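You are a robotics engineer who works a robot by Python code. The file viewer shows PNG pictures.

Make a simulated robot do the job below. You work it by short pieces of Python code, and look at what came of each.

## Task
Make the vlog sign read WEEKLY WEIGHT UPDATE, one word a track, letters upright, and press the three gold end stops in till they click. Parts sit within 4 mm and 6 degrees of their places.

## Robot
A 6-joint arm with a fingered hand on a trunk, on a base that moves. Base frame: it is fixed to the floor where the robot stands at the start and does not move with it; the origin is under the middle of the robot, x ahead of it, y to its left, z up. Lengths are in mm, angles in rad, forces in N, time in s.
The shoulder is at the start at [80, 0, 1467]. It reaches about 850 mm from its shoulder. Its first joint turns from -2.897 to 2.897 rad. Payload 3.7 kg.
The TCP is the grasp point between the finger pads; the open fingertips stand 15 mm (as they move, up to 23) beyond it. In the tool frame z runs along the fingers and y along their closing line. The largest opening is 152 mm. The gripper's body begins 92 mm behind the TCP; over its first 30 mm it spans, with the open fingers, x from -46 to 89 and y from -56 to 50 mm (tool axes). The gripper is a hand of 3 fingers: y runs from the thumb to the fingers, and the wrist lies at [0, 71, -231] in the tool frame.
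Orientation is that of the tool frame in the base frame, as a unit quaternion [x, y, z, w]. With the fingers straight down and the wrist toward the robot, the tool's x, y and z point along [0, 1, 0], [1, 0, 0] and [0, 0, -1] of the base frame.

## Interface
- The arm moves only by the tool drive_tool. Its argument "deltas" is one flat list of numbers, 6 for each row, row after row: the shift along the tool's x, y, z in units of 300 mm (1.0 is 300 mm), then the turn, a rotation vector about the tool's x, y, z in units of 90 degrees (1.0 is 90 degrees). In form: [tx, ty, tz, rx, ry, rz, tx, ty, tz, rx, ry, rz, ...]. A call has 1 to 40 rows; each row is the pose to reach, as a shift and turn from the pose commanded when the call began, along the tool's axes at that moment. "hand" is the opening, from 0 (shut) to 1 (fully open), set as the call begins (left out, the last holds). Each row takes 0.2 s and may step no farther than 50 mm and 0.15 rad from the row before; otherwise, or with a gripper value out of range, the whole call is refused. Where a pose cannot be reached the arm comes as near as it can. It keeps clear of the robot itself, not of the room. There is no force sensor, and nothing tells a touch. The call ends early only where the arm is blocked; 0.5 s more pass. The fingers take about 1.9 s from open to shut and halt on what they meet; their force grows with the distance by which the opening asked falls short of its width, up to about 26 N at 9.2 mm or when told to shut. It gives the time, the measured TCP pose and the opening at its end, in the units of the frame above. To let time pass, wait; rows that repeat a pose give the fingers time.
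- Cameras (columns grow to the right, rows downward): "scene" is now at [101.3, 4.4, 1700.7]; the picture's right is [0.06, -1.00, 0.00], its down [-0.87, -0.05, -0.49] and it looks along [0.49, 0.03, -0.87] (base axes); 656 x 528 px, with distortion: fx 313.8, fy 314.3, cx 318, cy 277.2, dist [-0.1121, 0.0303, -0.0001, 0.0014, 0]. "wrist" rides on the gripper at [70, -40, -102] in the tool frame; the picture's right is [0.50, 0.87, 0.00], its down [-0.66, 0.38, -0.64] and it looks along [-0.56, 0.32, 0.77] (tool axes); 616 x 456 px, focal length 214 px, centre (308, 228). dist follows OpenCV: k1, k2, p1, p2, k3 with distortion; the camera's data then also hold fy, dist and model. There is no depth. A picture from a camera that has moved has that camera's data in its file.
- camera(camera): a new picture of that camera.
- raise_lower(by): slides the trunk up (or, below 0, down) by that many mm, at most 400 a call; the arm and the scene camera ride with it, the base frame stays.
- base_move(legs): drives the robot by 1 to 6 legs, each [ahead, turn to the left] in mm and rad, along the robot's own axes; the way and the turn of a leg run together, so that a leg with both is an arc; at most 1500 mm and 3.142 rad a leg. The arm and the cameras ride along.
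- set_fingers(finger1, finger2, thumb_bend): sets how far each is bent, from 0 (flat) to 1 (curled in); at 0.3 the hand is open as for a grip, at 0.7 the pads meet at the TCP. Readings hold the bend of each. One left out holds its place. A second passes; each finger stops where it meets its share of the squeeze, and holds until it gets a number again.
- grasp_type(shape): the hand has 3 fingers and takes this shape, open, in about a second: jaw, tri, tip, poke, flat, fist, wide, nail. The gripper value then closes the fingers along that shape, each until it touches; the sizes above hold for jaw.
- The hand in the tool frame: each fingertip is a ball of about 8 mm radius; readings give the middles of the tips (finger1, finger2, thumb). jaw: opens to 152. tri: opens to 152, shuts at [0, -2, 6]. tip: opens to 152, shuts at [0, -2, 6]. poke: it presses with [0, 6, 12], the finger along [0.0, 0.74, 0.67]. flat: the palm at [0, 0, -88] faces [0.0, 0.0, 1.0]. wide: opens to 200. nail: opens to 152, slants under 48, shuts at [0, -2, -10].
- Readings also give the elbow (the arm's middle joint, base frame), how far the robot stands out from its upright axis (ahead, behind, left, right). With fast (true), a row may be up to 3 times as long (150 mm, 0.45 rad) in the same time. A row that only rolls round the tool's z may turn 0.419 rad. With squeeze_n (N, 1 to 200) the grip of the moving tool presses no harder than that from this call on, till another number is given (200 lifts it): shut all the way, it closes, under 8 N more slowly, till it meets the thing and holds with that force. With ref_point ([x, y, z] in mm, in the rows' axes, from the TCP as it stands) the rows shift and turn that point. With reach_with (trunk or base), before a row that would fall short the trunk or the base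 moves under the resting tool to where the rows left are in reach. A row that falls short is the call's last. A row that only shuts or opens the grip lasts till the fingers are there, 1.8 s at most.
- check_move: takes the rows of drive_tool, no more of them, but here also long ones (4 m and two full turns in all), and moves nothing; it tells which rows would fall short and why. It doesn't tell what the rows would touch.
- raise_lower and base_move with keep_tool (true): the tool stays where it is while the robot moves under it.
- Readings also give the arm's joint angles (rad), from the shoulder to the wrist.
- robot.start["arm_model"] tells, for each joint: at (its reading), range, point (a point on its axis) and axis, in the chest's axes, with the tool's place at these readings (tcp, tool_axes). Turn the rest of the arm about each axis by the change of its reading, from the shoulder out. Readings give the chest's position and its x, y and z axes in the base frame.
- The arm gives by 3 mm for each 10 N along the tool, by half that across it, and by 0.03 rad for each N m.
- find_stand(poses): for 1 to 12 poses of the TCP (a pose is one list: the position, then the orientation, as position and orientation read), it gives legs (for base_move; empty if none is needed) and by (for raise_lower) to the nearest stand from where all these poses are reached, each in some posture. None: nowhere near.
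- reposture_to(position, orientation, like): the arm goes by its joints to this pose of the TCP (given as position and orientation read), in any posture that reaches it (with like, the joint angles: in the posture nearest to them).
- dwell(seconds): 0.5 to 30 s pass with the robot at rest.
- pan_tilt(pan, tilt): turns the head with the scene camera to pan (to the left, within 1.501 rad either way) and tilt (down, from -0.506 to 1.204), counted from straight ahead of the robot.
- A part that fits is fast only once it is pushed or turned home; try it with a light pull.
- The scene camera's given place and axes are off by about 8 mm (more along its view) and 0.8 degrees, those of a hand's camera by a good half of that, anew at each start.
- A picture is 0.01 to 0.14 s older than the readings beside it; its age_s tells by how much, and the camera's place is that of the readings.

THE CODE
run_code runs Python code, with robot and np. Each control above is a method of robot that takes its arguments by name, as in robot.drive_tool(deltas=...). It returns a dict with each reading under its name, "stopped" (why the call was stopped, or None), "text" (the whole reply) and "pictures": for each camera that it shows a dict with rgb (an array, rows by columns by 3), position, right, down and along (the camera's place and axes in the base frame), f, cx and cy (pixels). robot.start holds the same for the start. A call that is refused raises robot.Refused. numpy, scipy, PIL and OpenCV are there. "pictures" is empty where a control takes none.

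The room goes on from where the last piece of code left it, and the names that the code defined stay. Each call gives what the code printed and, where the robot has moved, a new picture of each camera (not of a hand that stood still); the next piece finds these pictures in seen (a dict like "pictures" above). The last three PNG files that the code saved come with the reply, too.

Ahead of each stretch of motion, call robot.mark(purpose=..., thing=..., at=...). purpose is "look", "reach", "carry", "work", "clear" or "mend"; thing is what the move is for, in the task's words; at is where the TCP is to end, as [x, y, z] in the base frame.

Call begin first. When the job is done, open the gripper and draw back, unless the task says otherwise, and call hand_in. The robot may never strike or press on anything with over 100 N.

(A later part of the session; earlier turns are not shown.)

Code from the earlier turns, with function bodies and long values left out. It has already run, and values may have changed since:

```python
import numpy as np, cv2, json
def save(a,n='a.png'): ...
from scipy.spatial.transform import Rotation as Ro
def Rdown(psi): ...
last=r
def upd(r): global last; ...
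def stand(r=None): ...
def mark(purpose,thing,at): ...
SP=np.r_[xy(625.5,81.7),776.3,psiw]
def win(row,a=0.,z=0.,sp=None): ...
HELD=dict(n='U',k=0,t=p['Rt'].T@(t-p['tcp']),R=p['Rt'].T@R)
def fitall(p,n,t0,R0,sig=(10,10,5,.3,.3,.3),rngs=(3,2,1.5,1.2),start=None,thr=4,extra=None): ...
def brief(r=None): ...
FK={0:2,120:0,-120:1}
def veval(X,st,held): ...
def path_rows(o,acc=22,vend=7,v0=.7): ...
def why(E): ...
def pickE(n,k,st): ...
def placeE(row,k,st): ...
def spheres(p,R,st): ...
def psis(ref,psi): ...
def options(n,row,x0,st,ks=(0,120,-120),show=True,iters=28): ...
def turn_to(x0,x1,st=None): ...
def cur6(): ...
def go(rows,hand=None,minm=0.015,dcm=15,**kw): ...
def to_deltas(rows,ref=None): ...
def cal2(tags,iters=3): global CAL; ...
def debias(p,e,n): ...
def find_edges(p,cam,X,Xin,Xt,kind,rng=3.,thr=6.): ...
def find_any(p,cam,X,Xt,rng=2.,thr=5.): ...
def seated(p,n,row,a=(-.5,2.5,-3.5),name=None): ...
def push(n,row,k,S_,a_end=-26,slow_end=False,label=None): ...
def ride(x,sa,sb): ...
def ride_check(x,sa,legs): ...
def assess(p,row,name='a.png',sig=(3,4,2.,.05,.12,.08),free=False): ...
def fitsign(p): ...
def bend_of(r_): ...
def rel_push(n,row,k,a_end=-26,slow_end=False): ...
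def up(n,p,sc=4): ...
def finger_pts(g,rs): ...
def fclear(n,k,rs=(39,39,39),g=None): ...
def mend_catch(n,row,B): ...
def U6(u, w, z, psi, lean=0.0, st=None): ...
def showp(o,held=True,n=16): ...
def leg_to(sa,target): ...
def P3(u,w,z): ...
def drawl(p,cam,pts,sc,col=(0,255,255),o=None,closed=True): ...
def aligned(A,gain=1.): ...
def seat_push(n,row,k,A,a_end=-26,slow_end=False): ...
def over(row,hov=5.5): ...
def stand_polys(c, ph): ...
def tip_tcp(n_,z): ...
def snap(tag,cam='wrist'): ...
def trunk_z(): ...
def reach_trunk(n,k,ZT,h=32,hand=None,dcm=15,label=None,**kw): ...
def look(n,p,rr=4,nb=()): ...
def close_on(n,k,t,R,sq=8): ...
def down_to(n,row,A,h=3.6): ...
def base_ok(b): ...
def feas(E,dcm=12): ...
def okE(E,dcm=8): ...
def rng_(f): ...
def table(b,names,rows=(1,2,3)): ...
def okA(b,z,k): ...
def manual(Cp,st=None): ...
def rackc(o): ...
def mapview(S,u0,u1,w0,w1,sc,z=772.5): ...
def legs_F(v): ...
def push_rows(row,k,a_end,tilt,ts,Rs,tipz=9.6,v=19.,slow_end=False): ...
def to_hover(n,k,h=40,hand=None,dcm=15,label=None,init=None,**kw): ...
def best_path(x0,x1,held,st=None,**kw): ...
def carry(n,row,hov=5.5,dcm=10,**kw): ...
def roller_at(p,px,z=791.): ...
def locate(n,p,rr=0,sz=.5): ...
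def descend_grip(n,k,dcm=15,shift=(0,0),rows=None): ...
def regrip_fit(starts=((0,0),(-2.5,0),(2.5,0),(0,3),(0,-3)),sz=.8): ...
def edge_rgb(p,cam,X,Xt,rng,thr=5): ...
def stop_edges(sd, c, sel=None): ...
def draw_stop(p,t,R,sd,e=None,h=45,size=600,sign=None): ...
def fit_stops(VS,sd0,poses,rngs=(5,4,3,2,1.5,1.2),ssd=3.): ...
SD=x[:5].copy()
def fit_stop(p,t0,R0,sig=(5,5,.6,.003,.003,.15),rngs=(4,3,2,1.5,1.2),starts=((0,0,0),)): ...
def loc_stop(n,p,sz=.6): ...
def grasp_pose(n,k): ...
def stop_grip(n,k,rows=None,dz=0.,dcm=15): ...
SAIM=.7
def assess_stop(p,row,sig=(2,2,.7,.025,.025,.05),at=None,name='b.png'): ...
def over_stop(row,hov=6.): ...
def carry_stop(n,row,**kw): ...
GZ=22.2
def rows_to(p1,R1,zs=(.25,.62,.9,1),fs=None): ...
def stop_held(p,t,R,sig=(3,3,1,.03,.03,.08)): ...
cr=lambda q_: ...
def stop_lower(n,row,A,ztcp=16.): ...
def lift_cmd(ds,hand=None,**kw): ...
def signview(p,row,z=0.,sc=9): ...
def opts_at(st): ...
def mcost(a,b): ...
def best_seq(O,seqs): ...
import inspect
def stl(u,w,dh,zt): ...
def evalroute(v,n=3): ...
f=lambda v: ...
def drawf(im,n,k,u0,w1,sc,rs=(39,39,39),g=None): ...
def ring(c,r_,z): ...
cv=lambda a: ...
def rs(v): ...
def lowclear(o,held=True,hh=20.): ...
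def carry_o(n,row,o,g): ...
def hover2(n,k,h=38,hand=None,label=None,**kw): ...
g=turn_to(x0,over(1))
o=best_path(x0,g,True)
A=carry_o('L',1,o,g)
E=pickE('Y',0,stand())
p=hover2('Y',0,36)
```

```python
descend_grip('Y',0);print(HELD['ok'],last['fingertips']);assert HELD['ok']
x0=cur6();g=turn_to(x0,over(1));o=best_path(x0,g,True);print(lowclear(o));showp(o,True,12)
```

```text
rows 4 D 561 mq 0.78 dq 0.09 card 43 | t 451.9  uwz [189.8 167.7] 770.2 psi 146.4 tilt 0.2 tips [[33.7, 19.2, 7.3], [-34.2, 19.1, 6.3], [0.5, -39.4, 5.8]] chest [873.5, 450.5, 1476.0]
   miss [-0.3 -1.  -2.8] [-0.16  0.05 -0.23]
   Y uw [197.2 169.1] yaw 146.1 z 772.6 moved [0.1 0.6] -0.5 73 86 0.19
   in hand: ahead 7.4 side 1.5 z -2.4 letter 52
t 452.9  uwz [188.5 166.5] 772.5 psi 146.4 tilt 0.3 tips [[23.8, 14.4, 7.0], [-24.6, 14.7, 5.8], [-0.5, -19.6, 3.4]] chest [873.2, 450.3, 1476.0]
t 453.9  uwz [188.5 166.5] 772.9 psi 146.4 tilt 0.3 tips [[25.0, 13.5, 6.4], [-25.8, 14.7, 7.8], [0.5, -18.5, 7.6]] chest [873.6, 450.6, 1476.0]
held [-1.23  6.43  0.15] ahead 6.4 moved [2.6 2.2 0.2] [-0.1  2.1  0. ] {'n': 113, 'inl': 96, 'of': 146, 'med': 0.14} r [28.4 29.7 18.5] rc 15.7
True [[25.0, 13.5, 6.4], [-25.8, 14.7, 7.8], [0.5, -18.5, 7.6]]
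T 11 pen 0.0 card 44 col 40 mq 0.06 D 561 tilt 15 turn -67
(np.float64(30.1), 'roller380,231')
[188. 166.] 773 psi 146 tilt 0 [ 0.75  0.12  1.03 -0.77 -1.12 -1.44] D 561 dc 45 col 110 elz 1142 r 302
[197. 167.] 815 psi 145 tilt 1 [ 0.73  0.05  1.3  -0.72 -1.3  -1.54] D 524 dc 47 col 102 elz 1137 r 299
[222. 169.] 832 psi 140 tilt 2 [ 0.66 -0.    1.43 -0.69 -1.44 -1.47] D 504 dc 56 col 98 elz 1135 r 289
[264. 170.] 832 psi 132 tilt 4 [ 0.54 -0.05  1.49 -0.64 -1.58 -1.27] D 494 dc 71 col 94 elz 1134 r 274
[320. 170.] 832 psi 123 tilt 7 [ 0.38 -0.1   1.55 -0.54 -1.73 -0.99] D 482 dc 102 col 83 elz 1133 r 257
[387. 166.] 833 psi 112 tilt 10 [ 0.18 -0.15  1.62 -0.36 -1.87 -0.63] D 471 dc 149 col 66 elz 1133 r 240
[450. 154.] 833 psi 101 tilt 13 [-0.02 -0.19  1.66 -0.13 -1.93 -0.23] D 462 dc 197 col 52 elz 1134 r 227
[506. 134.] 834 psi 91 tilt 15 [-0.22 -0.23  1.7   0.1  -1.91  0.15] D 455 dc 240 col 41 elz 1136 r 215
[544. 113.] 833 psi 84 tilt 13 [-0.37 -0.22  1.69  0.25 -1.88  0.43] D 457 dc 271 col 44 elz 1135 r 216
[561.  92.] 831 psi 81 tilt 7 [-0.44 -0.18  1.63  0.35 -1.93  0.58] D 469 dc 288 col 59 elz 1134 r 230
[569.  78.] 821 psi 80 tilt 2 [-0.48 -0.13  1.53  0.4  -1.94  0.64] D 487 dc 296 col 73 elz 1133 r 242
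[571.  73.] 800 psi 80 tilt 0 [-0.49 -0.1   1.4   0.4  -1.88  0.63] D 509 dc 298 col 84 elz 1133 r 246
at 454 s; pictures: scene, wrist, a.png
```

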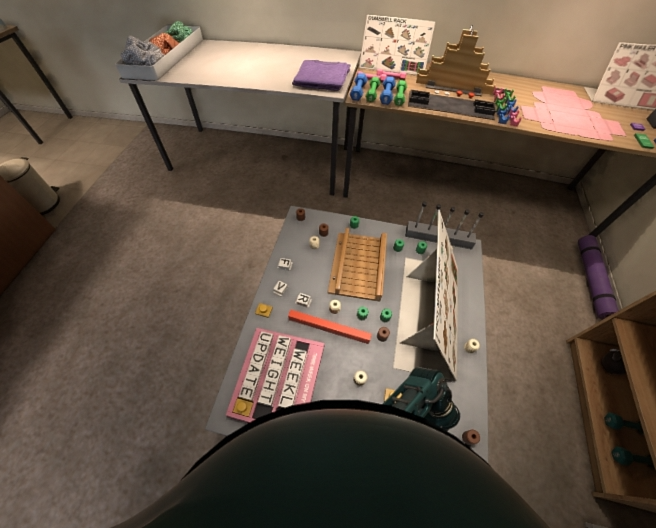

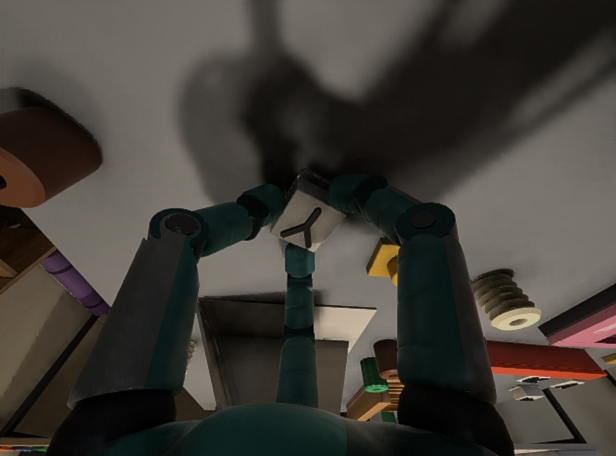

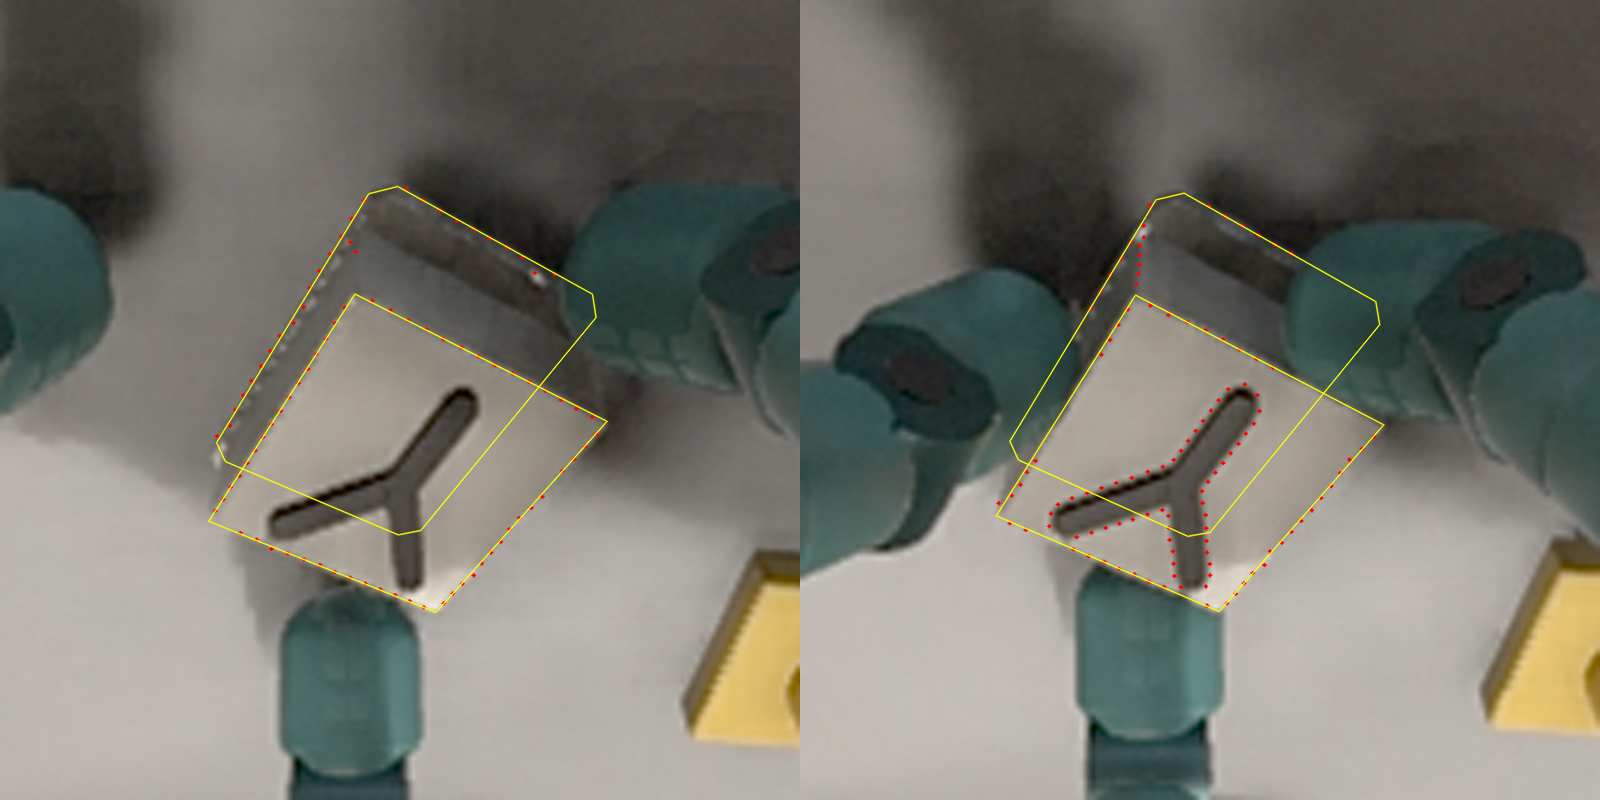

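```python
A=carry_o('Y',1,o,g)
```

```text
rows 14 D 550 mq 0.06 dq 0.27 card 44 | t 457.0  uwz [572.3  72.6] 800.2 psi 80.0 tilt 0.2 tips [[24.3, 13.1, 5.9], [-24.6, 13.8, 5.7], [0.2, -13.0, 5.1]] chest [873.6, 450.6, 1476.0]
   miss [1.3 0.  0.6] [ 0.23 -0.02  0.3 ]
  sign shift [-0.23 -0.24  0.13] [0.14 0.11 0.13] 120 0.14 | in tool [-2.29  7.92  0.86] {'n': 34, 'inl': 23, 'of': 146, 'med': 0.21}
  tile bottom rel window (a,b,z) [ 1.73 -0.72  5.13] rot [-1.6 -2.   2.9]
at 457 s; pictures: scene, wrist, b.png
```

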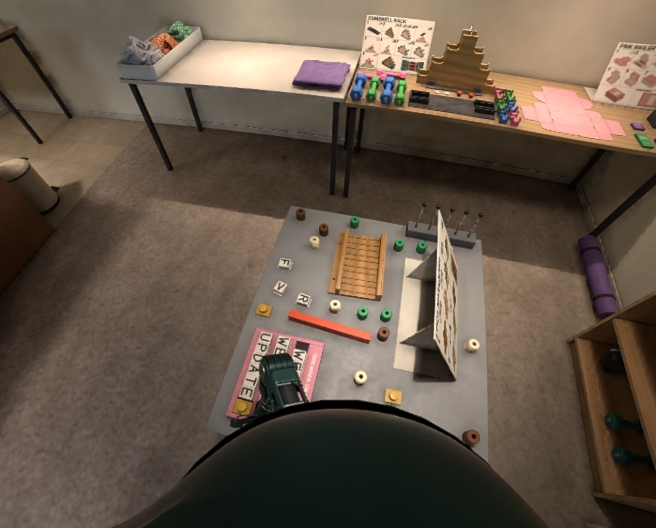

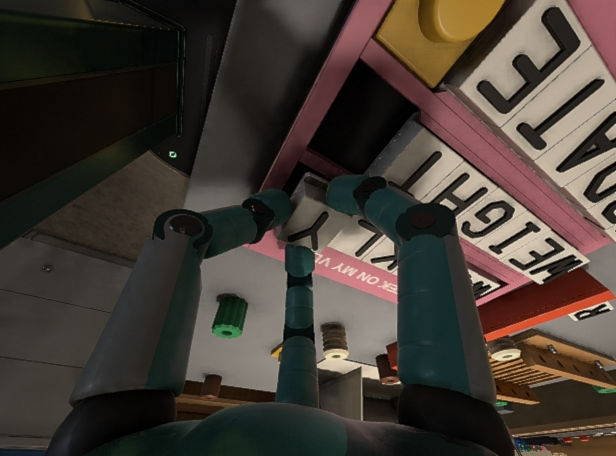

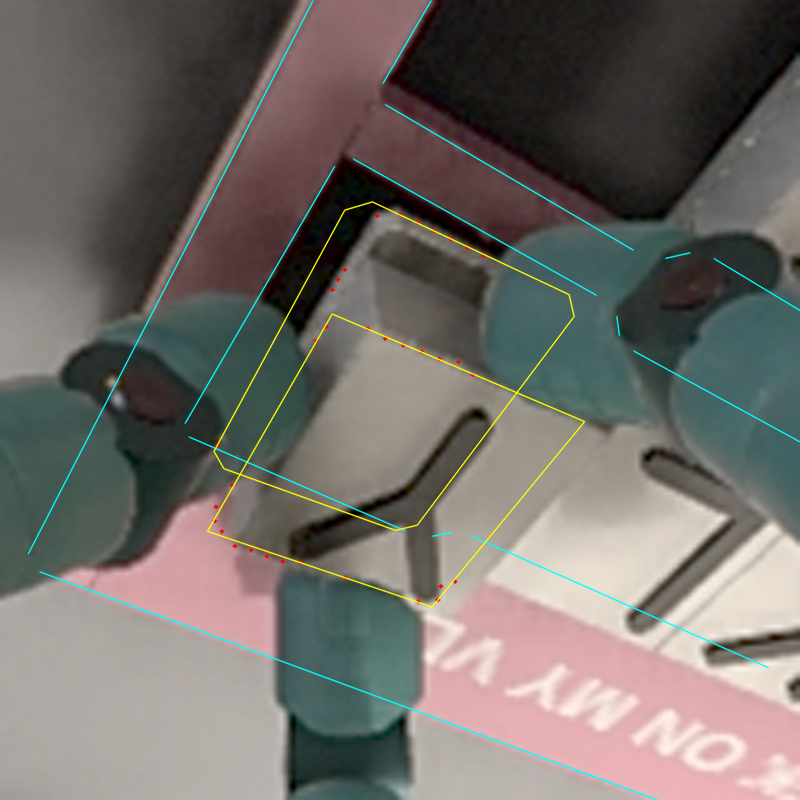

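```python
p=snap('Y_over');t0,R0=p['tcp']+p['Rt']@HELD['t'],p['Rt']@HELD['R'];out=[]
for da in (-3,-5,-7):
  for db in (0,2):
    for dz in (0,2):
      for ry in (0,-.1,-.2,.1):
        t,R,i2,e=fitall(p,'Y',t0,R0,sig=(8,5,4,.15,.25,.1),start=(t0+R0@[da,db,dz],R0@Ro.from_rotvec([0,ry,0]).as_matrix()));out.append((i2['inl'],t,R,i2,e))
out.sort(key=lambda o:-o[0])
for o_ in out[:5]: print(o_[3],np.round(p['Rt'].T@(o_[1]-p['tcp']),2),np.round(np.degrees(Ro.from_matrix(R0.T@o_[2]).as_rotvec()),1))
_,t,R,i2,e=out[0];HELD.update(t=p['Rt'].T@(t-p['tcp']),R=p['Rt'].T@R)
A=assess(p,1,name='b.png')
```

```text
{'n': 97, 'inl': 85, 'of': 146, 'med': 0.16} [-1.46 11.5  -0.38] [ 0.9 -5.9  0.5]
{'n': 97, 'inl': 85, 'of': 146, 'med': 0.16} [-1.46 11.5  -0.38] [ 0.9 -5.9  0.5]
{'n': 97, 'inl': 85, 'of': 146, 'med': 0.16} [-1.46 11.5  -0.38] [ 0.9 -5.9  0.5]
{'n': 97, 'inl': 85, 'of': 146, 'med': 0.17} [-1.46 11.5  -0.38] [ 0.9 -5.9  0.5]
{'n': 97, 'inl': 85, 'of': 146, 'med': 0.16} [-1.46 11.5  -0.38] [ 0.9 -5.9  0.5]
  sign shift [-0.21 -0.24  0.14] [0.13 0.12 0.13] 119 0.15 | in tool [-1.46 11.5  -0.38] {'n': 97, 'inl': 85, 'of': 146, 'med': 0.16}
  tile bottom rel window (a,b,z) [-1.11 -0.9   6.39] rot [ 0.5 -4.3  0.7]
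at 457 s; pictures: b.png
```

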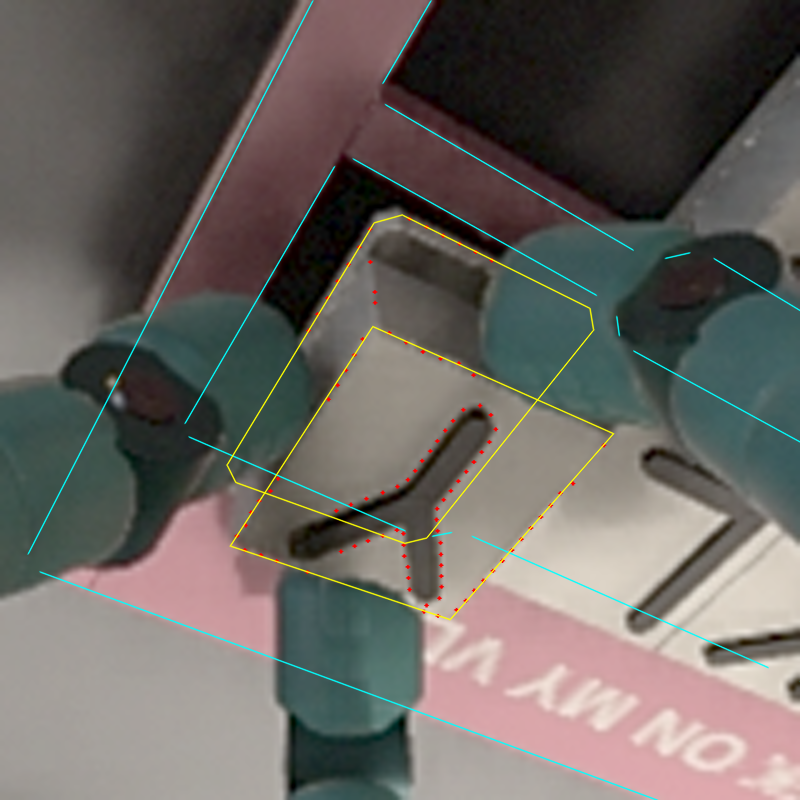

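```python
Pp=seat_push('Y',1,0,A,a_end=-25.3,slow_end=True)
```

```text
rows 1 D 511 mq 0.14 dq 0.02 card 299 | t 457.8  uwz [570.1  70.2] 797.0 psi 79.1 tilt 0.3 tips [[24.3, 13.1, 5.9], [-24.6, 13.8, 5.7], [0.2, -13.0, 5.1]] chest [873.6, 450.6, 1476.0]
   miss [-1.8  0.1  0.4] [ 0.01  0.12 -0.2 ]
  sign shift [-0.71  1.35  0.27] [ 0.27  0.11 -0.01] 124 0.14 | in tool [-1.53 11.57 -0.3 ] {'n': 103, 'inl': 83, 'of': 146, 'med': 0.17}
  tile bottom rel window (a,b,z) [ 1.82 -0.12  2.86] rot [ 0.2 -4.8 -0.2]
rows 3 D 517 mq 0.14 dq 0.02 card 298 | t 458.6  uwz [571.8  69.9] 790.0 psi 79.1 tilt 0.3 tips [[24.3, 13.1, 5.9], [-24.6, 13.8, 5.7], [0.2, -13.0, 5.1]] chest [873.7, 450.4, 1476.0]
   miss [ 1.6 -0.2  0.3] [ 0. -0. -0.]
  sign shift [-0.2  -0.23  0.76] [ 0.24  0.06 -0.03] 130 0.12 | in tool [-2.93 12.6   1.83] {'n': 100, 'inl': 80, 'of': 146, 'med': 0.16}
  tile bottom rel window (a,b,z) [-0.09  1.54 -6.77] rot [ 1.4 -3.  -0.6]
  expected depth -4.4
t 460.2  uwz [571.8  69.9] 790.2 psi 79.1 tilt 0.3 tips [[34.0, 19.8, 5.7], [-35.1, 19.5, 6.3], [-0.2, -39.5, 6.5]] chest [873.6, 450.5, 1476.0]
  seat Y top [-1.82 -0.23 10.74] rot [ 0.  -0.1  0.2] {'n': 132, 'inl': 120, 'of': 146, 'med': 0.11}
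push [  0.     1.   500.55   0.21] rows 8 D 501 mq 0.21 dq 0.11 card 295 | t 462.3  uwz [569.4 135.4] 800.5 psi 79.1 tilt 13.6 tips [[34.0, 19.8, 5.7], [-34.0, 20.0, 6.5], [0.3, -40.5, 7.4]] chest [874.1, 451.1, 1476.0]
   miss [-0.3  0.3 -0.1] [ 0.37 -0.14  0.04]
  pushed Y [-39.37  -0.24  10.36] [ 0.6 -0.3 -0.1] {'n': 113, 'inl': 101, 'of': 146, 'med': 0.11}
at 462 s; pictures: scene, wrist, b.png, c.png
```

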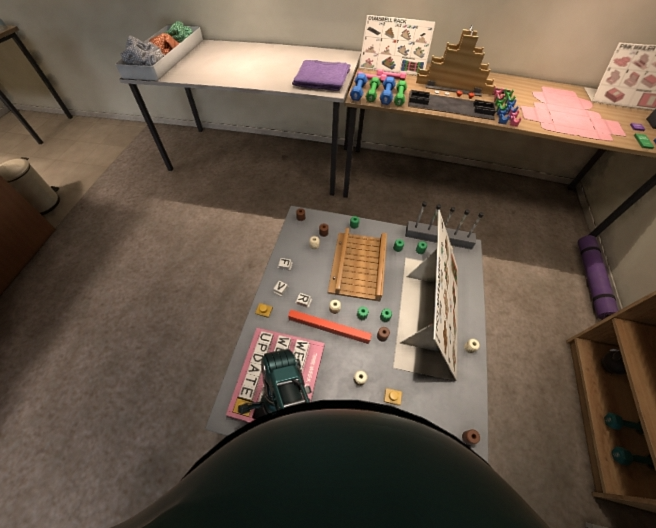

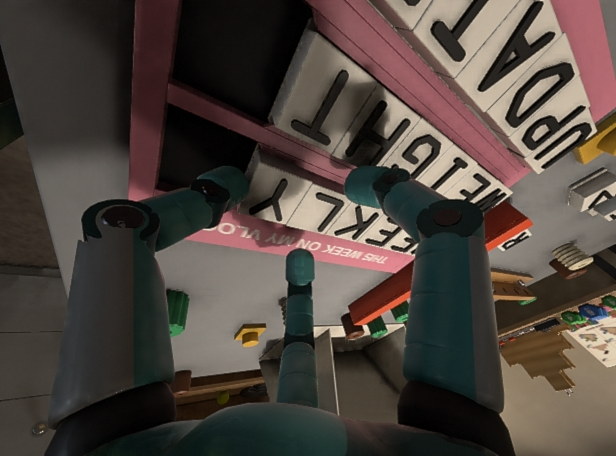

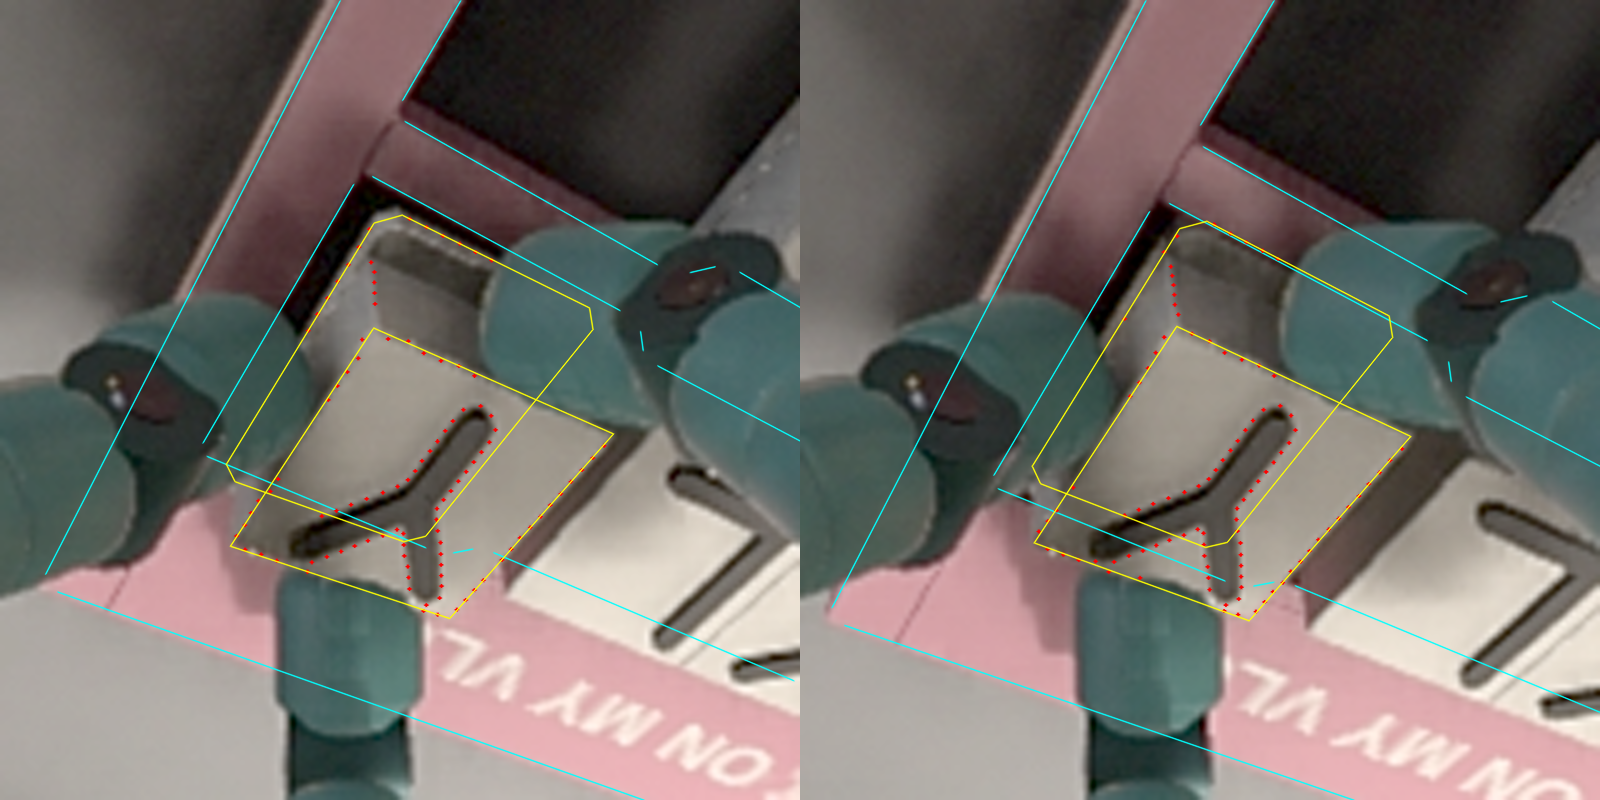

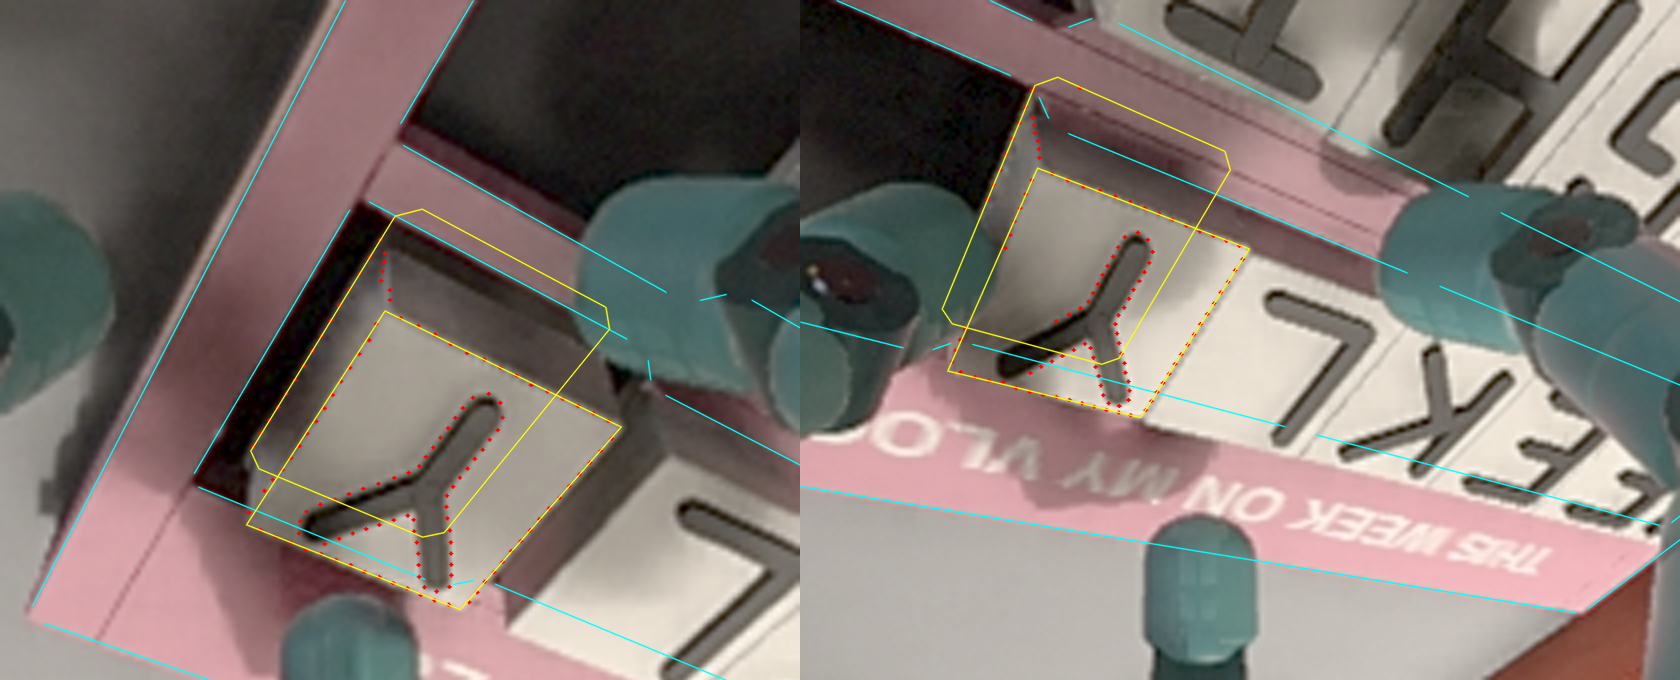

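```python
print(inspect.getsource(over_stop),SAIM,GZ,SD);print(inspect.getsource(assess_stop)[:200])
st=stand()
def stopE(row,k,st):
    pl=np.r_[win(row,0,30),SP[3]+np.radians(k),0,0];return veval(np.array([pl,pl-[0,0,22,0,0,0]]),st,False)
for zt in (1476,1440,1400,1360,1320):
    s_=st[:3]+[zt]
    for row in (1,2):
        print(zt,'row',row,[(k,why(E),E['D'].max().round(),E['mq'].min().round(2),E['col'].min().round(),E['r'].min().round()) for k in (0,120,-120) for E in [stopE(row,k,s_)]])
for n in ('st1','st2'):
  for zt in ((1476,) if n=='st1' else (1360,1340,1320,1280,1240,1200)):
    s_=st[:3]+[zt];out=[]
    for fl in (0,np.pi):
        for k in (0,120,-120):
            g=np.r_[grasp_pose(n,k),0,0];g[3]+=fl;E=veval(np.array([g,g+[0,0,34,0,0,0]]),s_,False);out.append((k,int(fl>0),why(E),int(E['D'].max()),round(float(E['mq'].min()),2),int(E['dc'].min())))
    print(n,zt,out)
```

```text
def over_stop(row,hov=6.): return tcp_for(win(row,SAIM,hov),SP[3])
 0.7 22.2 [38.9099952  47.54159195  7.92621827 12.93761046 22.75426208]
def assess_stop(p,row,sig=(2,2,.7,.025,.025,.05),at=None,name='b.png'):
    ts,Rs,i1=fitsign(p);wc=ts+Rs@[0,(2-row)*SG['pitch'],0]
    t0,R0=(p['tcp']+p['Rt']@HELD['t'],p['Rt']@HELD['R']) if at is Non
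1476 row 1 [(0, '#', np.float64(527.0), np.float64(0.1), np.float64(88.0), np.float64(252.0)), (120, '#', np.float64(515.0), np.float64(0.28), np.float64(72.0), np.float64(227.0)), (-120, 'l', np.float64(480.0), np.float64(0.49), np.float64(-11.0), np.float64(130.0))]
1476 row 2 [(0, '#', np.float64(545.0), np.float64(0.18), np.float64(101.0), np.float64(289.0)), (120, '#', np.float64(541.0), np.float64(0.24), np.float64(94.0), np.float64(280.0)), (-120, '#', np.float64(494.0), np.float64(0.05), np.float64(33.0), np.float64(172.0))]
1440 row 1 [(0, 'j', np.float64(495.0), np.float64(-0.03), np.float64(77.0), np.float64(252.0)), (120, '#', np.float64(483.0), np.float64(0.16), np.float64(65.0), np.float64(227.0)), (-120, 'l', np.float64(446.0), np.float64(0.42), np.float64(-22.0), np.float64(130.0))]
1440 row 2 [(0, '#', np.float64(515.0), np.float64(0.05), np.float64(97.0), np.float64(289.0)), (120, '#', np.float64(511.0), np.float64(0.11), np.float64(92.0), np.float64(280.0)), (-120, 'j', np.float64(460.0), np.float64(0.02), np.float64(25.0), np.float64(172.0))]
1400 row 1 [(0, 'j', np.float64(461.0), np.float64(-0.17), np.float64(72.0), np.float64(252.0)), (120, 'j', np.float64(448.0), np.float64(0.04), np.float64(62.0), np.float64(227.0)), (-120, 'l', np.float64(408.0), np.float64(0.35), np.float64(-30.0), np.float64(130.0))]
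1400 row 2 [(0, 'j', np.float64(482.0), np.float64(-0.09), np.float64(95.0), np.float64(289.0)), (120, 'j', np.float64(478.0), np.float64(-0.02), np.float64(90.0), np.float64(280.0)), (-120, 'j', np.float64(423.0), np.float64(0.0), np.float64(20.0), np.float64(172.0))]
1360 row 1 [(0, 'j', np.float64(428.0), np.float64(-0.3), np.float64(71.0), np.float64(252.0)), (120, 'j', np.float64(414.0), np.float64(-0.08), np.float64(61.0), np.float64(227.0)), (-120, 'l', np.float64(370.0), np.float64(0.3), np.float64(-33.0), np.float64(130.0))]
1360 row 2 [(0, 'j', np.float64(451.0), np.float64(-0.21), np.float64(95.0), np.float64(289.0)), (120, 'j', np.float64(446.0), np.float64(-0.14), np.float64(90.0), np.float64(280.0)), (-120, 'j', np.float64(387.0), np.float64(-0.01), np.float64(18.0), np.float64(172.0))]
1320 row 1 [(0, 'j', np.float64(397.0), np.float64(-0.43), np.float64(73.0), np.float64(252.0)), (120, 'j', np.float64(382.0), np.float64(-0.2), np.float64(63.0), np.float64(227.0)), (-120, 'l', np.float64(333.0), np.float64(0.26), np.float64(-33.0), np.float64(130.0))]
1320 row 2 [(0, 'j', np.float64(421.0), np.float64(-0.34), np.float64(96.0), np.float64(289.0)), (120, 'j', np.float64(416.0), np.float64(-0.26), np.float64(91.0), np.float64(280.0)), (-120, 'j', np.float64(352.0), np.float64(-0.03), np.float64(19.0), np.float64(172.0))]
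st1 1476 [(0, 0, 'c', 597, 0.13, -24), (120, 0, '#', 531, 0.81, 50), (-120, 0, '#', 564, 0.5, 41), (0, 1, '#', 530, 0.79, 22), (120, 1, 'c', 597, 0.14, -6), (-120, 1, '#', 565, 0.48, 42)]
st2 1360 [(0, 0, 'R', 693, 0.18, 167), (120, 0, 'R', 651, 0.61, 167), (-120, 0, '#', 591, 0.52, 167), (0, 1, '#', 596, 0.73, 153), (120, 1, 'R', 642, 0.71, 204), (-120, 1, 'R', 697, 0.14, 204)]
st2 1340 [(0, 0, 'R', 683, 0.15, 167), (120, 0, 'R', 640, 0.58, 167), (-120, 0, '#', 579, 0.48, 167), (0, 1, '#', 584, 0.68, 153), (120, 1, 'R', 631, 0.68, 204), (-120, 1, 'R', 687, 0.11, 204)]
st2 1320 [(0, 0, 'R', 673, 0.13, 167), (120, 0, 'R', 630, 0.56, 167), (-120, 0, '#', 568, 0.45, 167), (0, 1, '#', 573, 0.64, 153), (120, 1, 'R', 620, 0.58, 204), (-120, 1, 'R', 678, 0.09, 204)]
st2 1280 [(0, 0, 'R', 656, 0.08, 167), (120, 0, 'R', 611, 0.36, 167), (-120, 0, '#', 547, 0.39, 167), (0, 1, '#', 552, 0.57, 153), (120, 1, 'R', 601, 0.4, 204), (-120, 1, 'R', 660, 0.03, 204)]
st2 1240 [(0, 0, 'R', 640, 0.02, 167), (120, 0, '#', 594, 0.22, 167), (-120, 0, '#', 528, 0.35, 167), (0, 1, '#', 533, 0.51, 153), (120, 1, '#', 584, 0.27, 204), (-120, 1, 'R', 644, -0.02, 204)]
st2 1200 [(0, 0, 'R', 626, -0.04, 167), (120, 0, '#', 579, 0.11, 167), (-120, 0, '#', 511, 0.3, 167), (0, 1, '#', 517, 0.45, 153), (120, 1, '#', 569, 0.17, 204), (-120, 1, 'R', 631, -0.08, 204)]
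at 462 s; pictures: none, as the robot has not moved
```

```python
p=hover2('st1',120,34,label='gold end stop');t,R,info,o_=loc_stop('st1',p);save(o_,'a.png');print(fclear('st1',120,(39,39,39)))
```

```text
T 16 pen 0.0 card 50 col 64 mq 0.06 D 501 tilt 14 turn 120
(np.float64(18.8), 'roller380,231')
rows 19 D 501 mq 0.06 dq 0.19 card 50 | t 466.5  uwz [277.2 213. ] 807.3 psi -160.2 tilt 0.7 tips [[34.0, 19.8, 5.7], [-34.0, 20.0, 6.5], [0.5, -39.2, 6.2]] chest [873.5, 451.4, 1474.9]
   miss [-1.2 -1.  -2.2] [-0.61 -0.27  0.19]
   st1 [277.6 212.3] z 752.7 yaw 79.5 moved [-0.7 -0.3] {'n': 104, 'inl': 78, 'of': 137, 'med': 0.24, 'sd': [0.09, 0.15, 0.28]}
[(np.float64(90.2), 'roller380,231'), (np.float64(32.1), 'roller380,231'), (np.float64(108.7), 'roller380,231')]
at 467 s; pictures: scene, wrist, a.png
```

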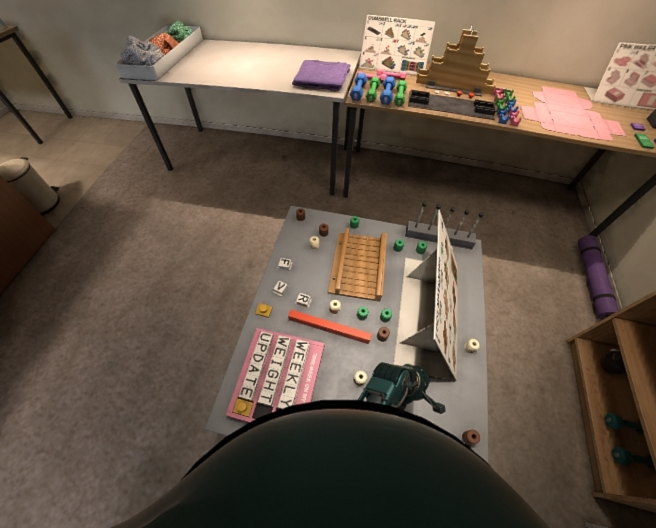

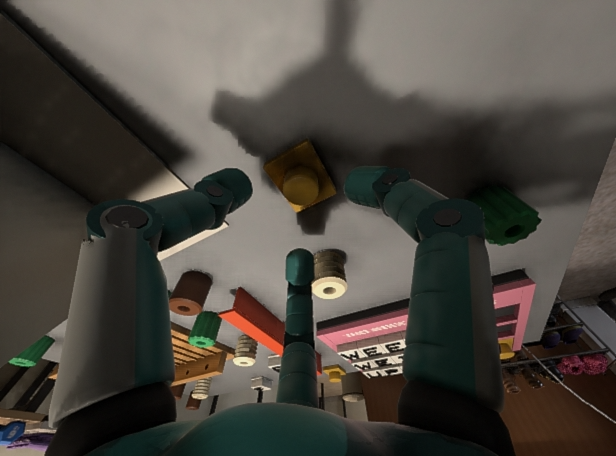

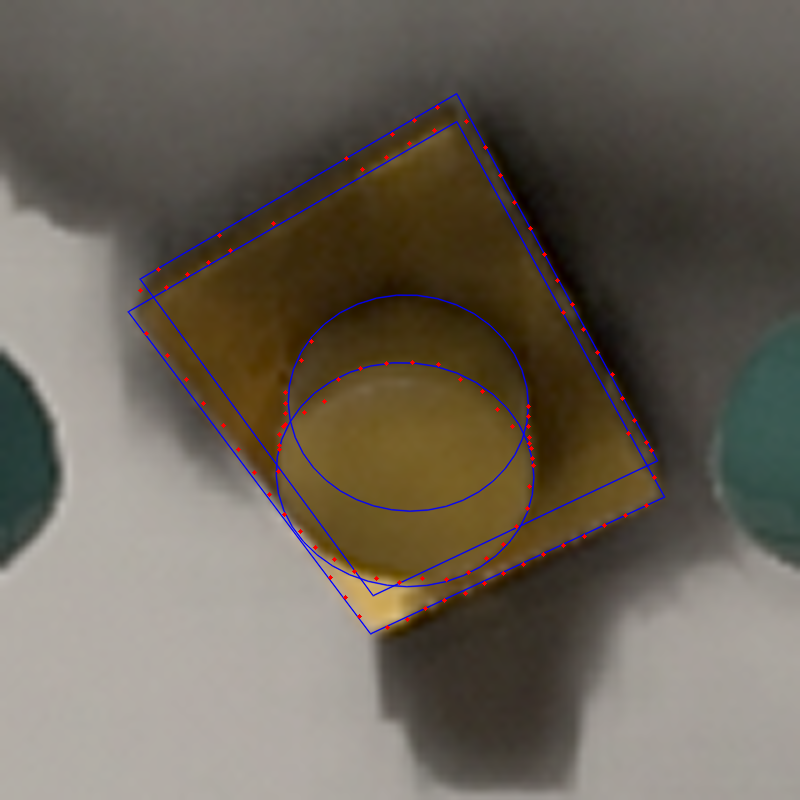

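```python
n='st1';k=120;t[2]=753.0
go(rows_to(t+R@[0,0,GZ+.4],R@Rdown(np.radians(k))),hand=.25)
p=snap(n+'_down');t,R,info,e=fit_stop(p,t,R,sig=(4,4,1.,.003,.003,.08),rngs=(3,2,1.5,1.2),starts=((0,0,0),(1.5,0,0),(-1.5,0,0),(0,1.5,0),(0,-1.5,0)))
print(np.round(p['Rt'].T@(t-p['tcp'])-[0,0,GZ],2),t[2],info);save(draw_stop(p,t,R,SD,e,size=800),'a.png')
```

```text
rows 4 D 531 mq 0.83 dq 0.07 card 53 | t 467.8  uwz [278.5 212.3] 776.4 psi -160.8 tilt 0.5 tips [[23.3, 13.0, 4.7], [-22.8, 13.3, 4.5], [-0.4, -26.6, 5.8]] chest [873.5, 451.5, 1474.9]
   miss [ 1.  -0.2  0.8] [ 0.38 -0.05 -0.27]
[-0.31  0.9   0.82] 753.3879099347869 {'n': 71, 'inl': 49, 'of': 128, 'med': 0.3, 'sd': [0.1, 0.14, 0.24]}
at 468 s; pictures: scene, wrist, a.png
```

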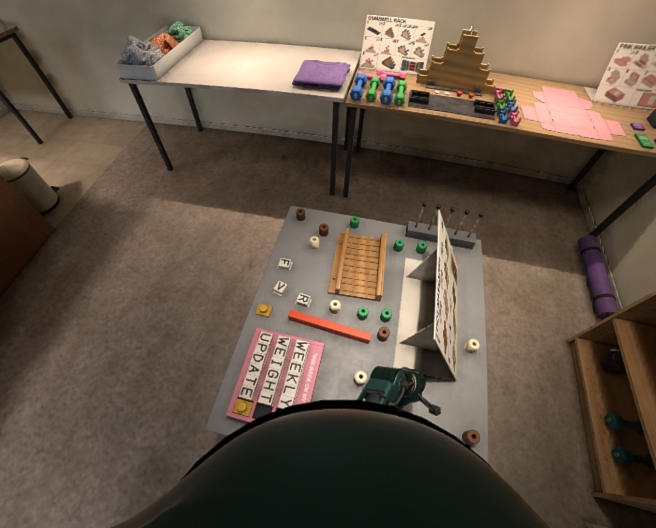

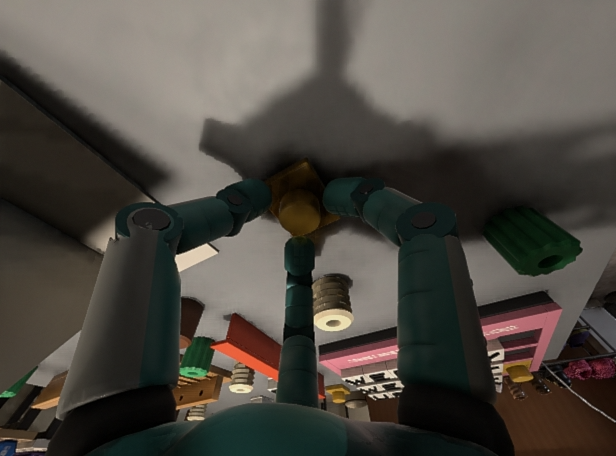

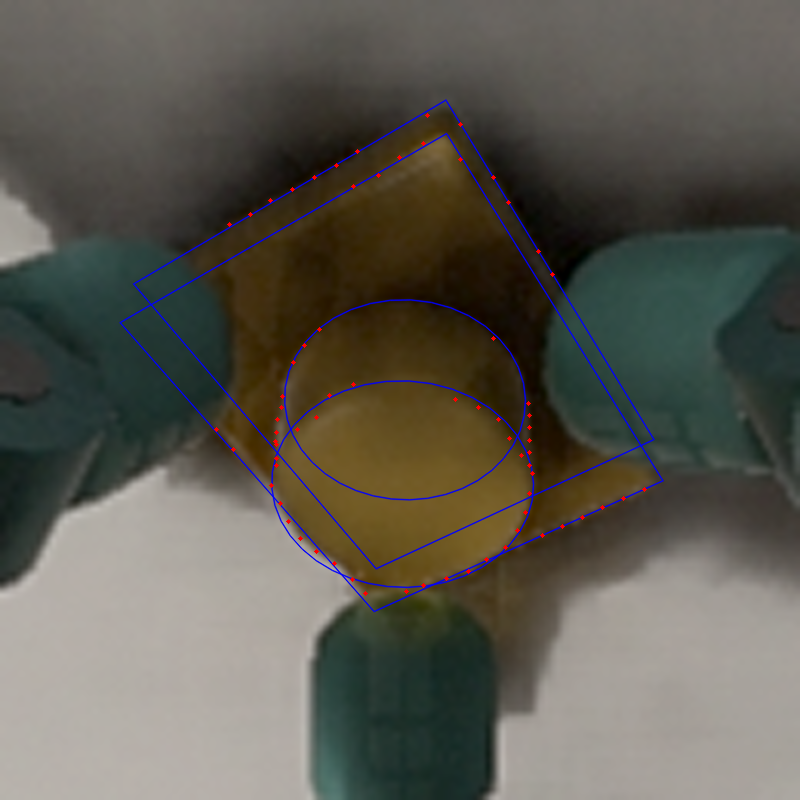

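```python
def stop_close(n,k,t,R):
    HELD.update(n=n,k=k)
    upd(robot.drive_tool(deltas=[0.]*6,hand=(18.6-8)/76,squeeze_n=8));brief()
    upd(robot.set_fingers(**{('finger1','finger2','thumb_bend')[FK[k]]:bend_of(18.4)}));brief()
    p=snap(n+'_held');save(stop_held(p,t,R),'a.png');return p
ph=stop_close(n,k,t,R)
x0=cur6();g=turn_to(x0,over_stop(1));o=best_path(x0,g,True,zmin=810);print(lowclear(o));showp(o,True,12)
```

```text
t 469.1  uwz [278.5 212.3] 776.5 psi -160.8 tilt 0.5 tips [[17.8, 8.9, 5.0], [-15.9, 8.9, 5.0], [0.4, -18.5, 4.5]] chest [873.4, 451.4, 1474.9]
t 470.0  uwz [278.4 212.2] 776.7 psi -160.8 tilt 0.5 tips [[17.3, 11.4, 7.0], [-15.9, 8.9, 5.0], [0.4, -18.5, 4.5]] chest [873.5, 451.5, 1474.9]
held [-0.26  1.15  0.57] tilt [ 1.3 -0.2] {'n': 37, 'inl': 28, 'of': 129, 'med': 0.17, 'sd': [0.24, 0.24, 0.34]} r [20.1 17.8 19.6] z [7.  5.  4.5]
T 8 pen 0.0 card 53 col 38 mq 0.21 D 530 tilt 1 turn -2
(np.float64(24.3), 'roller380,231')
[278. 212.] 777 psi -161 tilt 0 [ 0.5  -0.05  1.26 -0.64 -0.75 -2.08] D 530 dc 61 col 93 elz 1132 r 250
[287. 210.] 820 psi -161 tilt 0 [ 0.46 -0.12  1.52 -0.57 -0.92 -2.18] D 489 dc 53 col 76 elz 1132 r 244
[315. 204.] 838 psi -161 tilt 0 [ 0.36 -0.18  1.63 -0.59 -1.03 -2.1 ] D 467 dc 68 col 58 elz 1133 r 231
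[353. 195.] 838 psi -162 tilt 0 [ 0.19 -0.21  1.67 -0.65 -1.13 -1.94] D 461 dc 99 col 44 elz 1134 r 217
[388. 187.] 838 psi -162 tilt 0 [ 0.02 -0.23  1.68 -0.69 -1.24 -1.79] D 459 dc 128 col 38 elz 1135 r 212
[419. 178.] 837 psi -163 tilt 1 [-0.13 -0.23  1.68 -0.7  -1.35 -1.68] D 458 dc 155 col 38 elz 1135 r 212
[451. 164.] 837 psi -163 tilt 1 [-0.29 -0.24  1.68 -0.7  -1.45 -1.55] D 458 dc 186 col 38 elz 1135 r 210
[483. 144.] 836 psi -163 tilt 1 [-0.47 -0.24  1.68 -0.68 -1.57 -1.4 ] D 458 dc 221 col 40 elz 1135 r 208
[514. 122.] 836 psi -163 tilt 1 [-0.65 -0.23  1.67 -0.65 -1.67 -1.26] D 460 dc 256 col 47 elz 1135 r 211
[543. 101.] 835 psi -163 tilt 0 [-0.82 -0.21  1.65 -0.62 -1.77 -1.12] D 464 dc 291 col 57 elz 1134 r 218
[562.  86.] 826 psi -163 tilt 0 [-0.93 -0.18  1.59 -0.58 -1.8  -1.01] D 476 dc 317 col 66 elz 1133 r 226
[568.  81.] 804 psi -163 tilt 0 [-0.96 -0.15  1.47 -0.56 -1.75 -0.93] D 497 dc 332 col 73 elz 1132 r 229
at 470 s; pictures: scene, wrist, a.png
```

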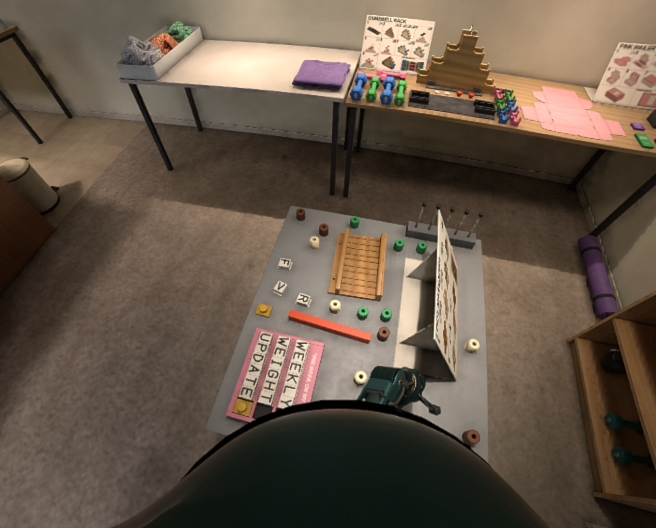

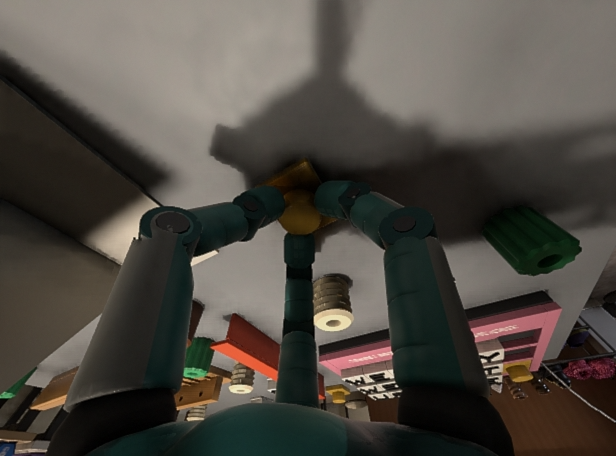

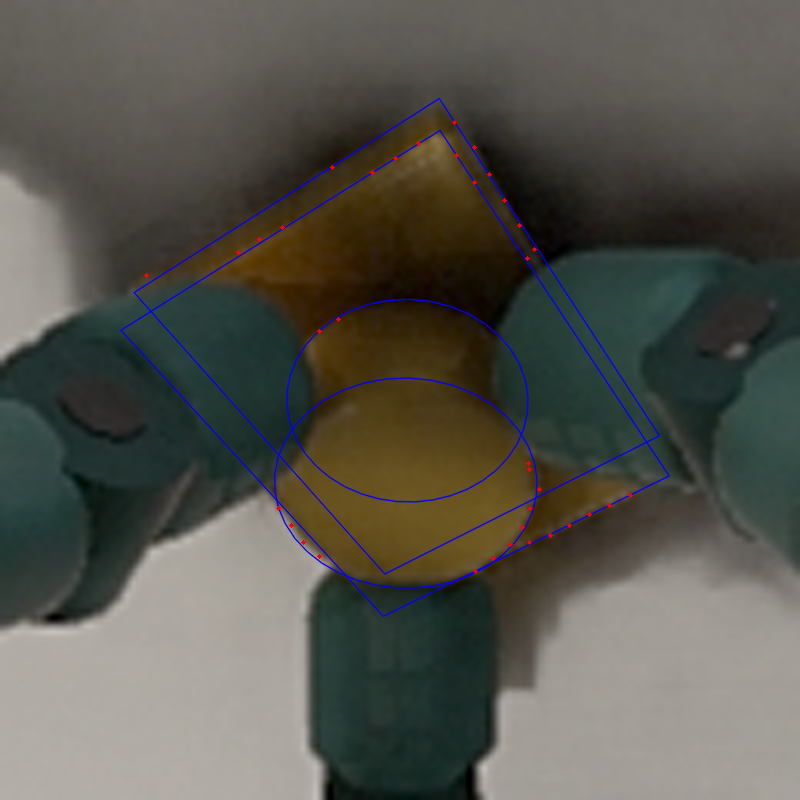

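```python
mark("carry","gold end stop",g-[0,0,13.5,0]);go(path_rows(o,acc=16,vend=6,v0=.6),dcm=10);p=snap(n+'_over');A=assess_stop(p,1)
```

```text
rows 12 D 522 mq 0.21 dq 0.20 card 53 | t 472.8  uwz [568.2  80.6] 802.9 psi -163.2 tilt 0.4 tips [[17.3, 11.4, 7.0], [-15.9, 8.9, 5.0], [0.4, -18.5, 4.5]] chest [873.3, 451.4, 1474.9]
   miss [-0.2  0.3 -0.8] [-0.21  0.3  -0.06]
  sign [-1.2 -0.8  0.3] 128 0.09 | in tool [-0.73  0.74 -0.2 ] {'n': 50, 'inl': 39, 'of': 129, 'med': 0.13, 'sd': [0.21, 0.16, 0.31]}
  stop bottom rel window [1.47 1.28 5.72] rot [-1.8  2.7 -2.1] tcp z over sign 27.7
at 473 s; pictures: scene, wrist, b.png
```

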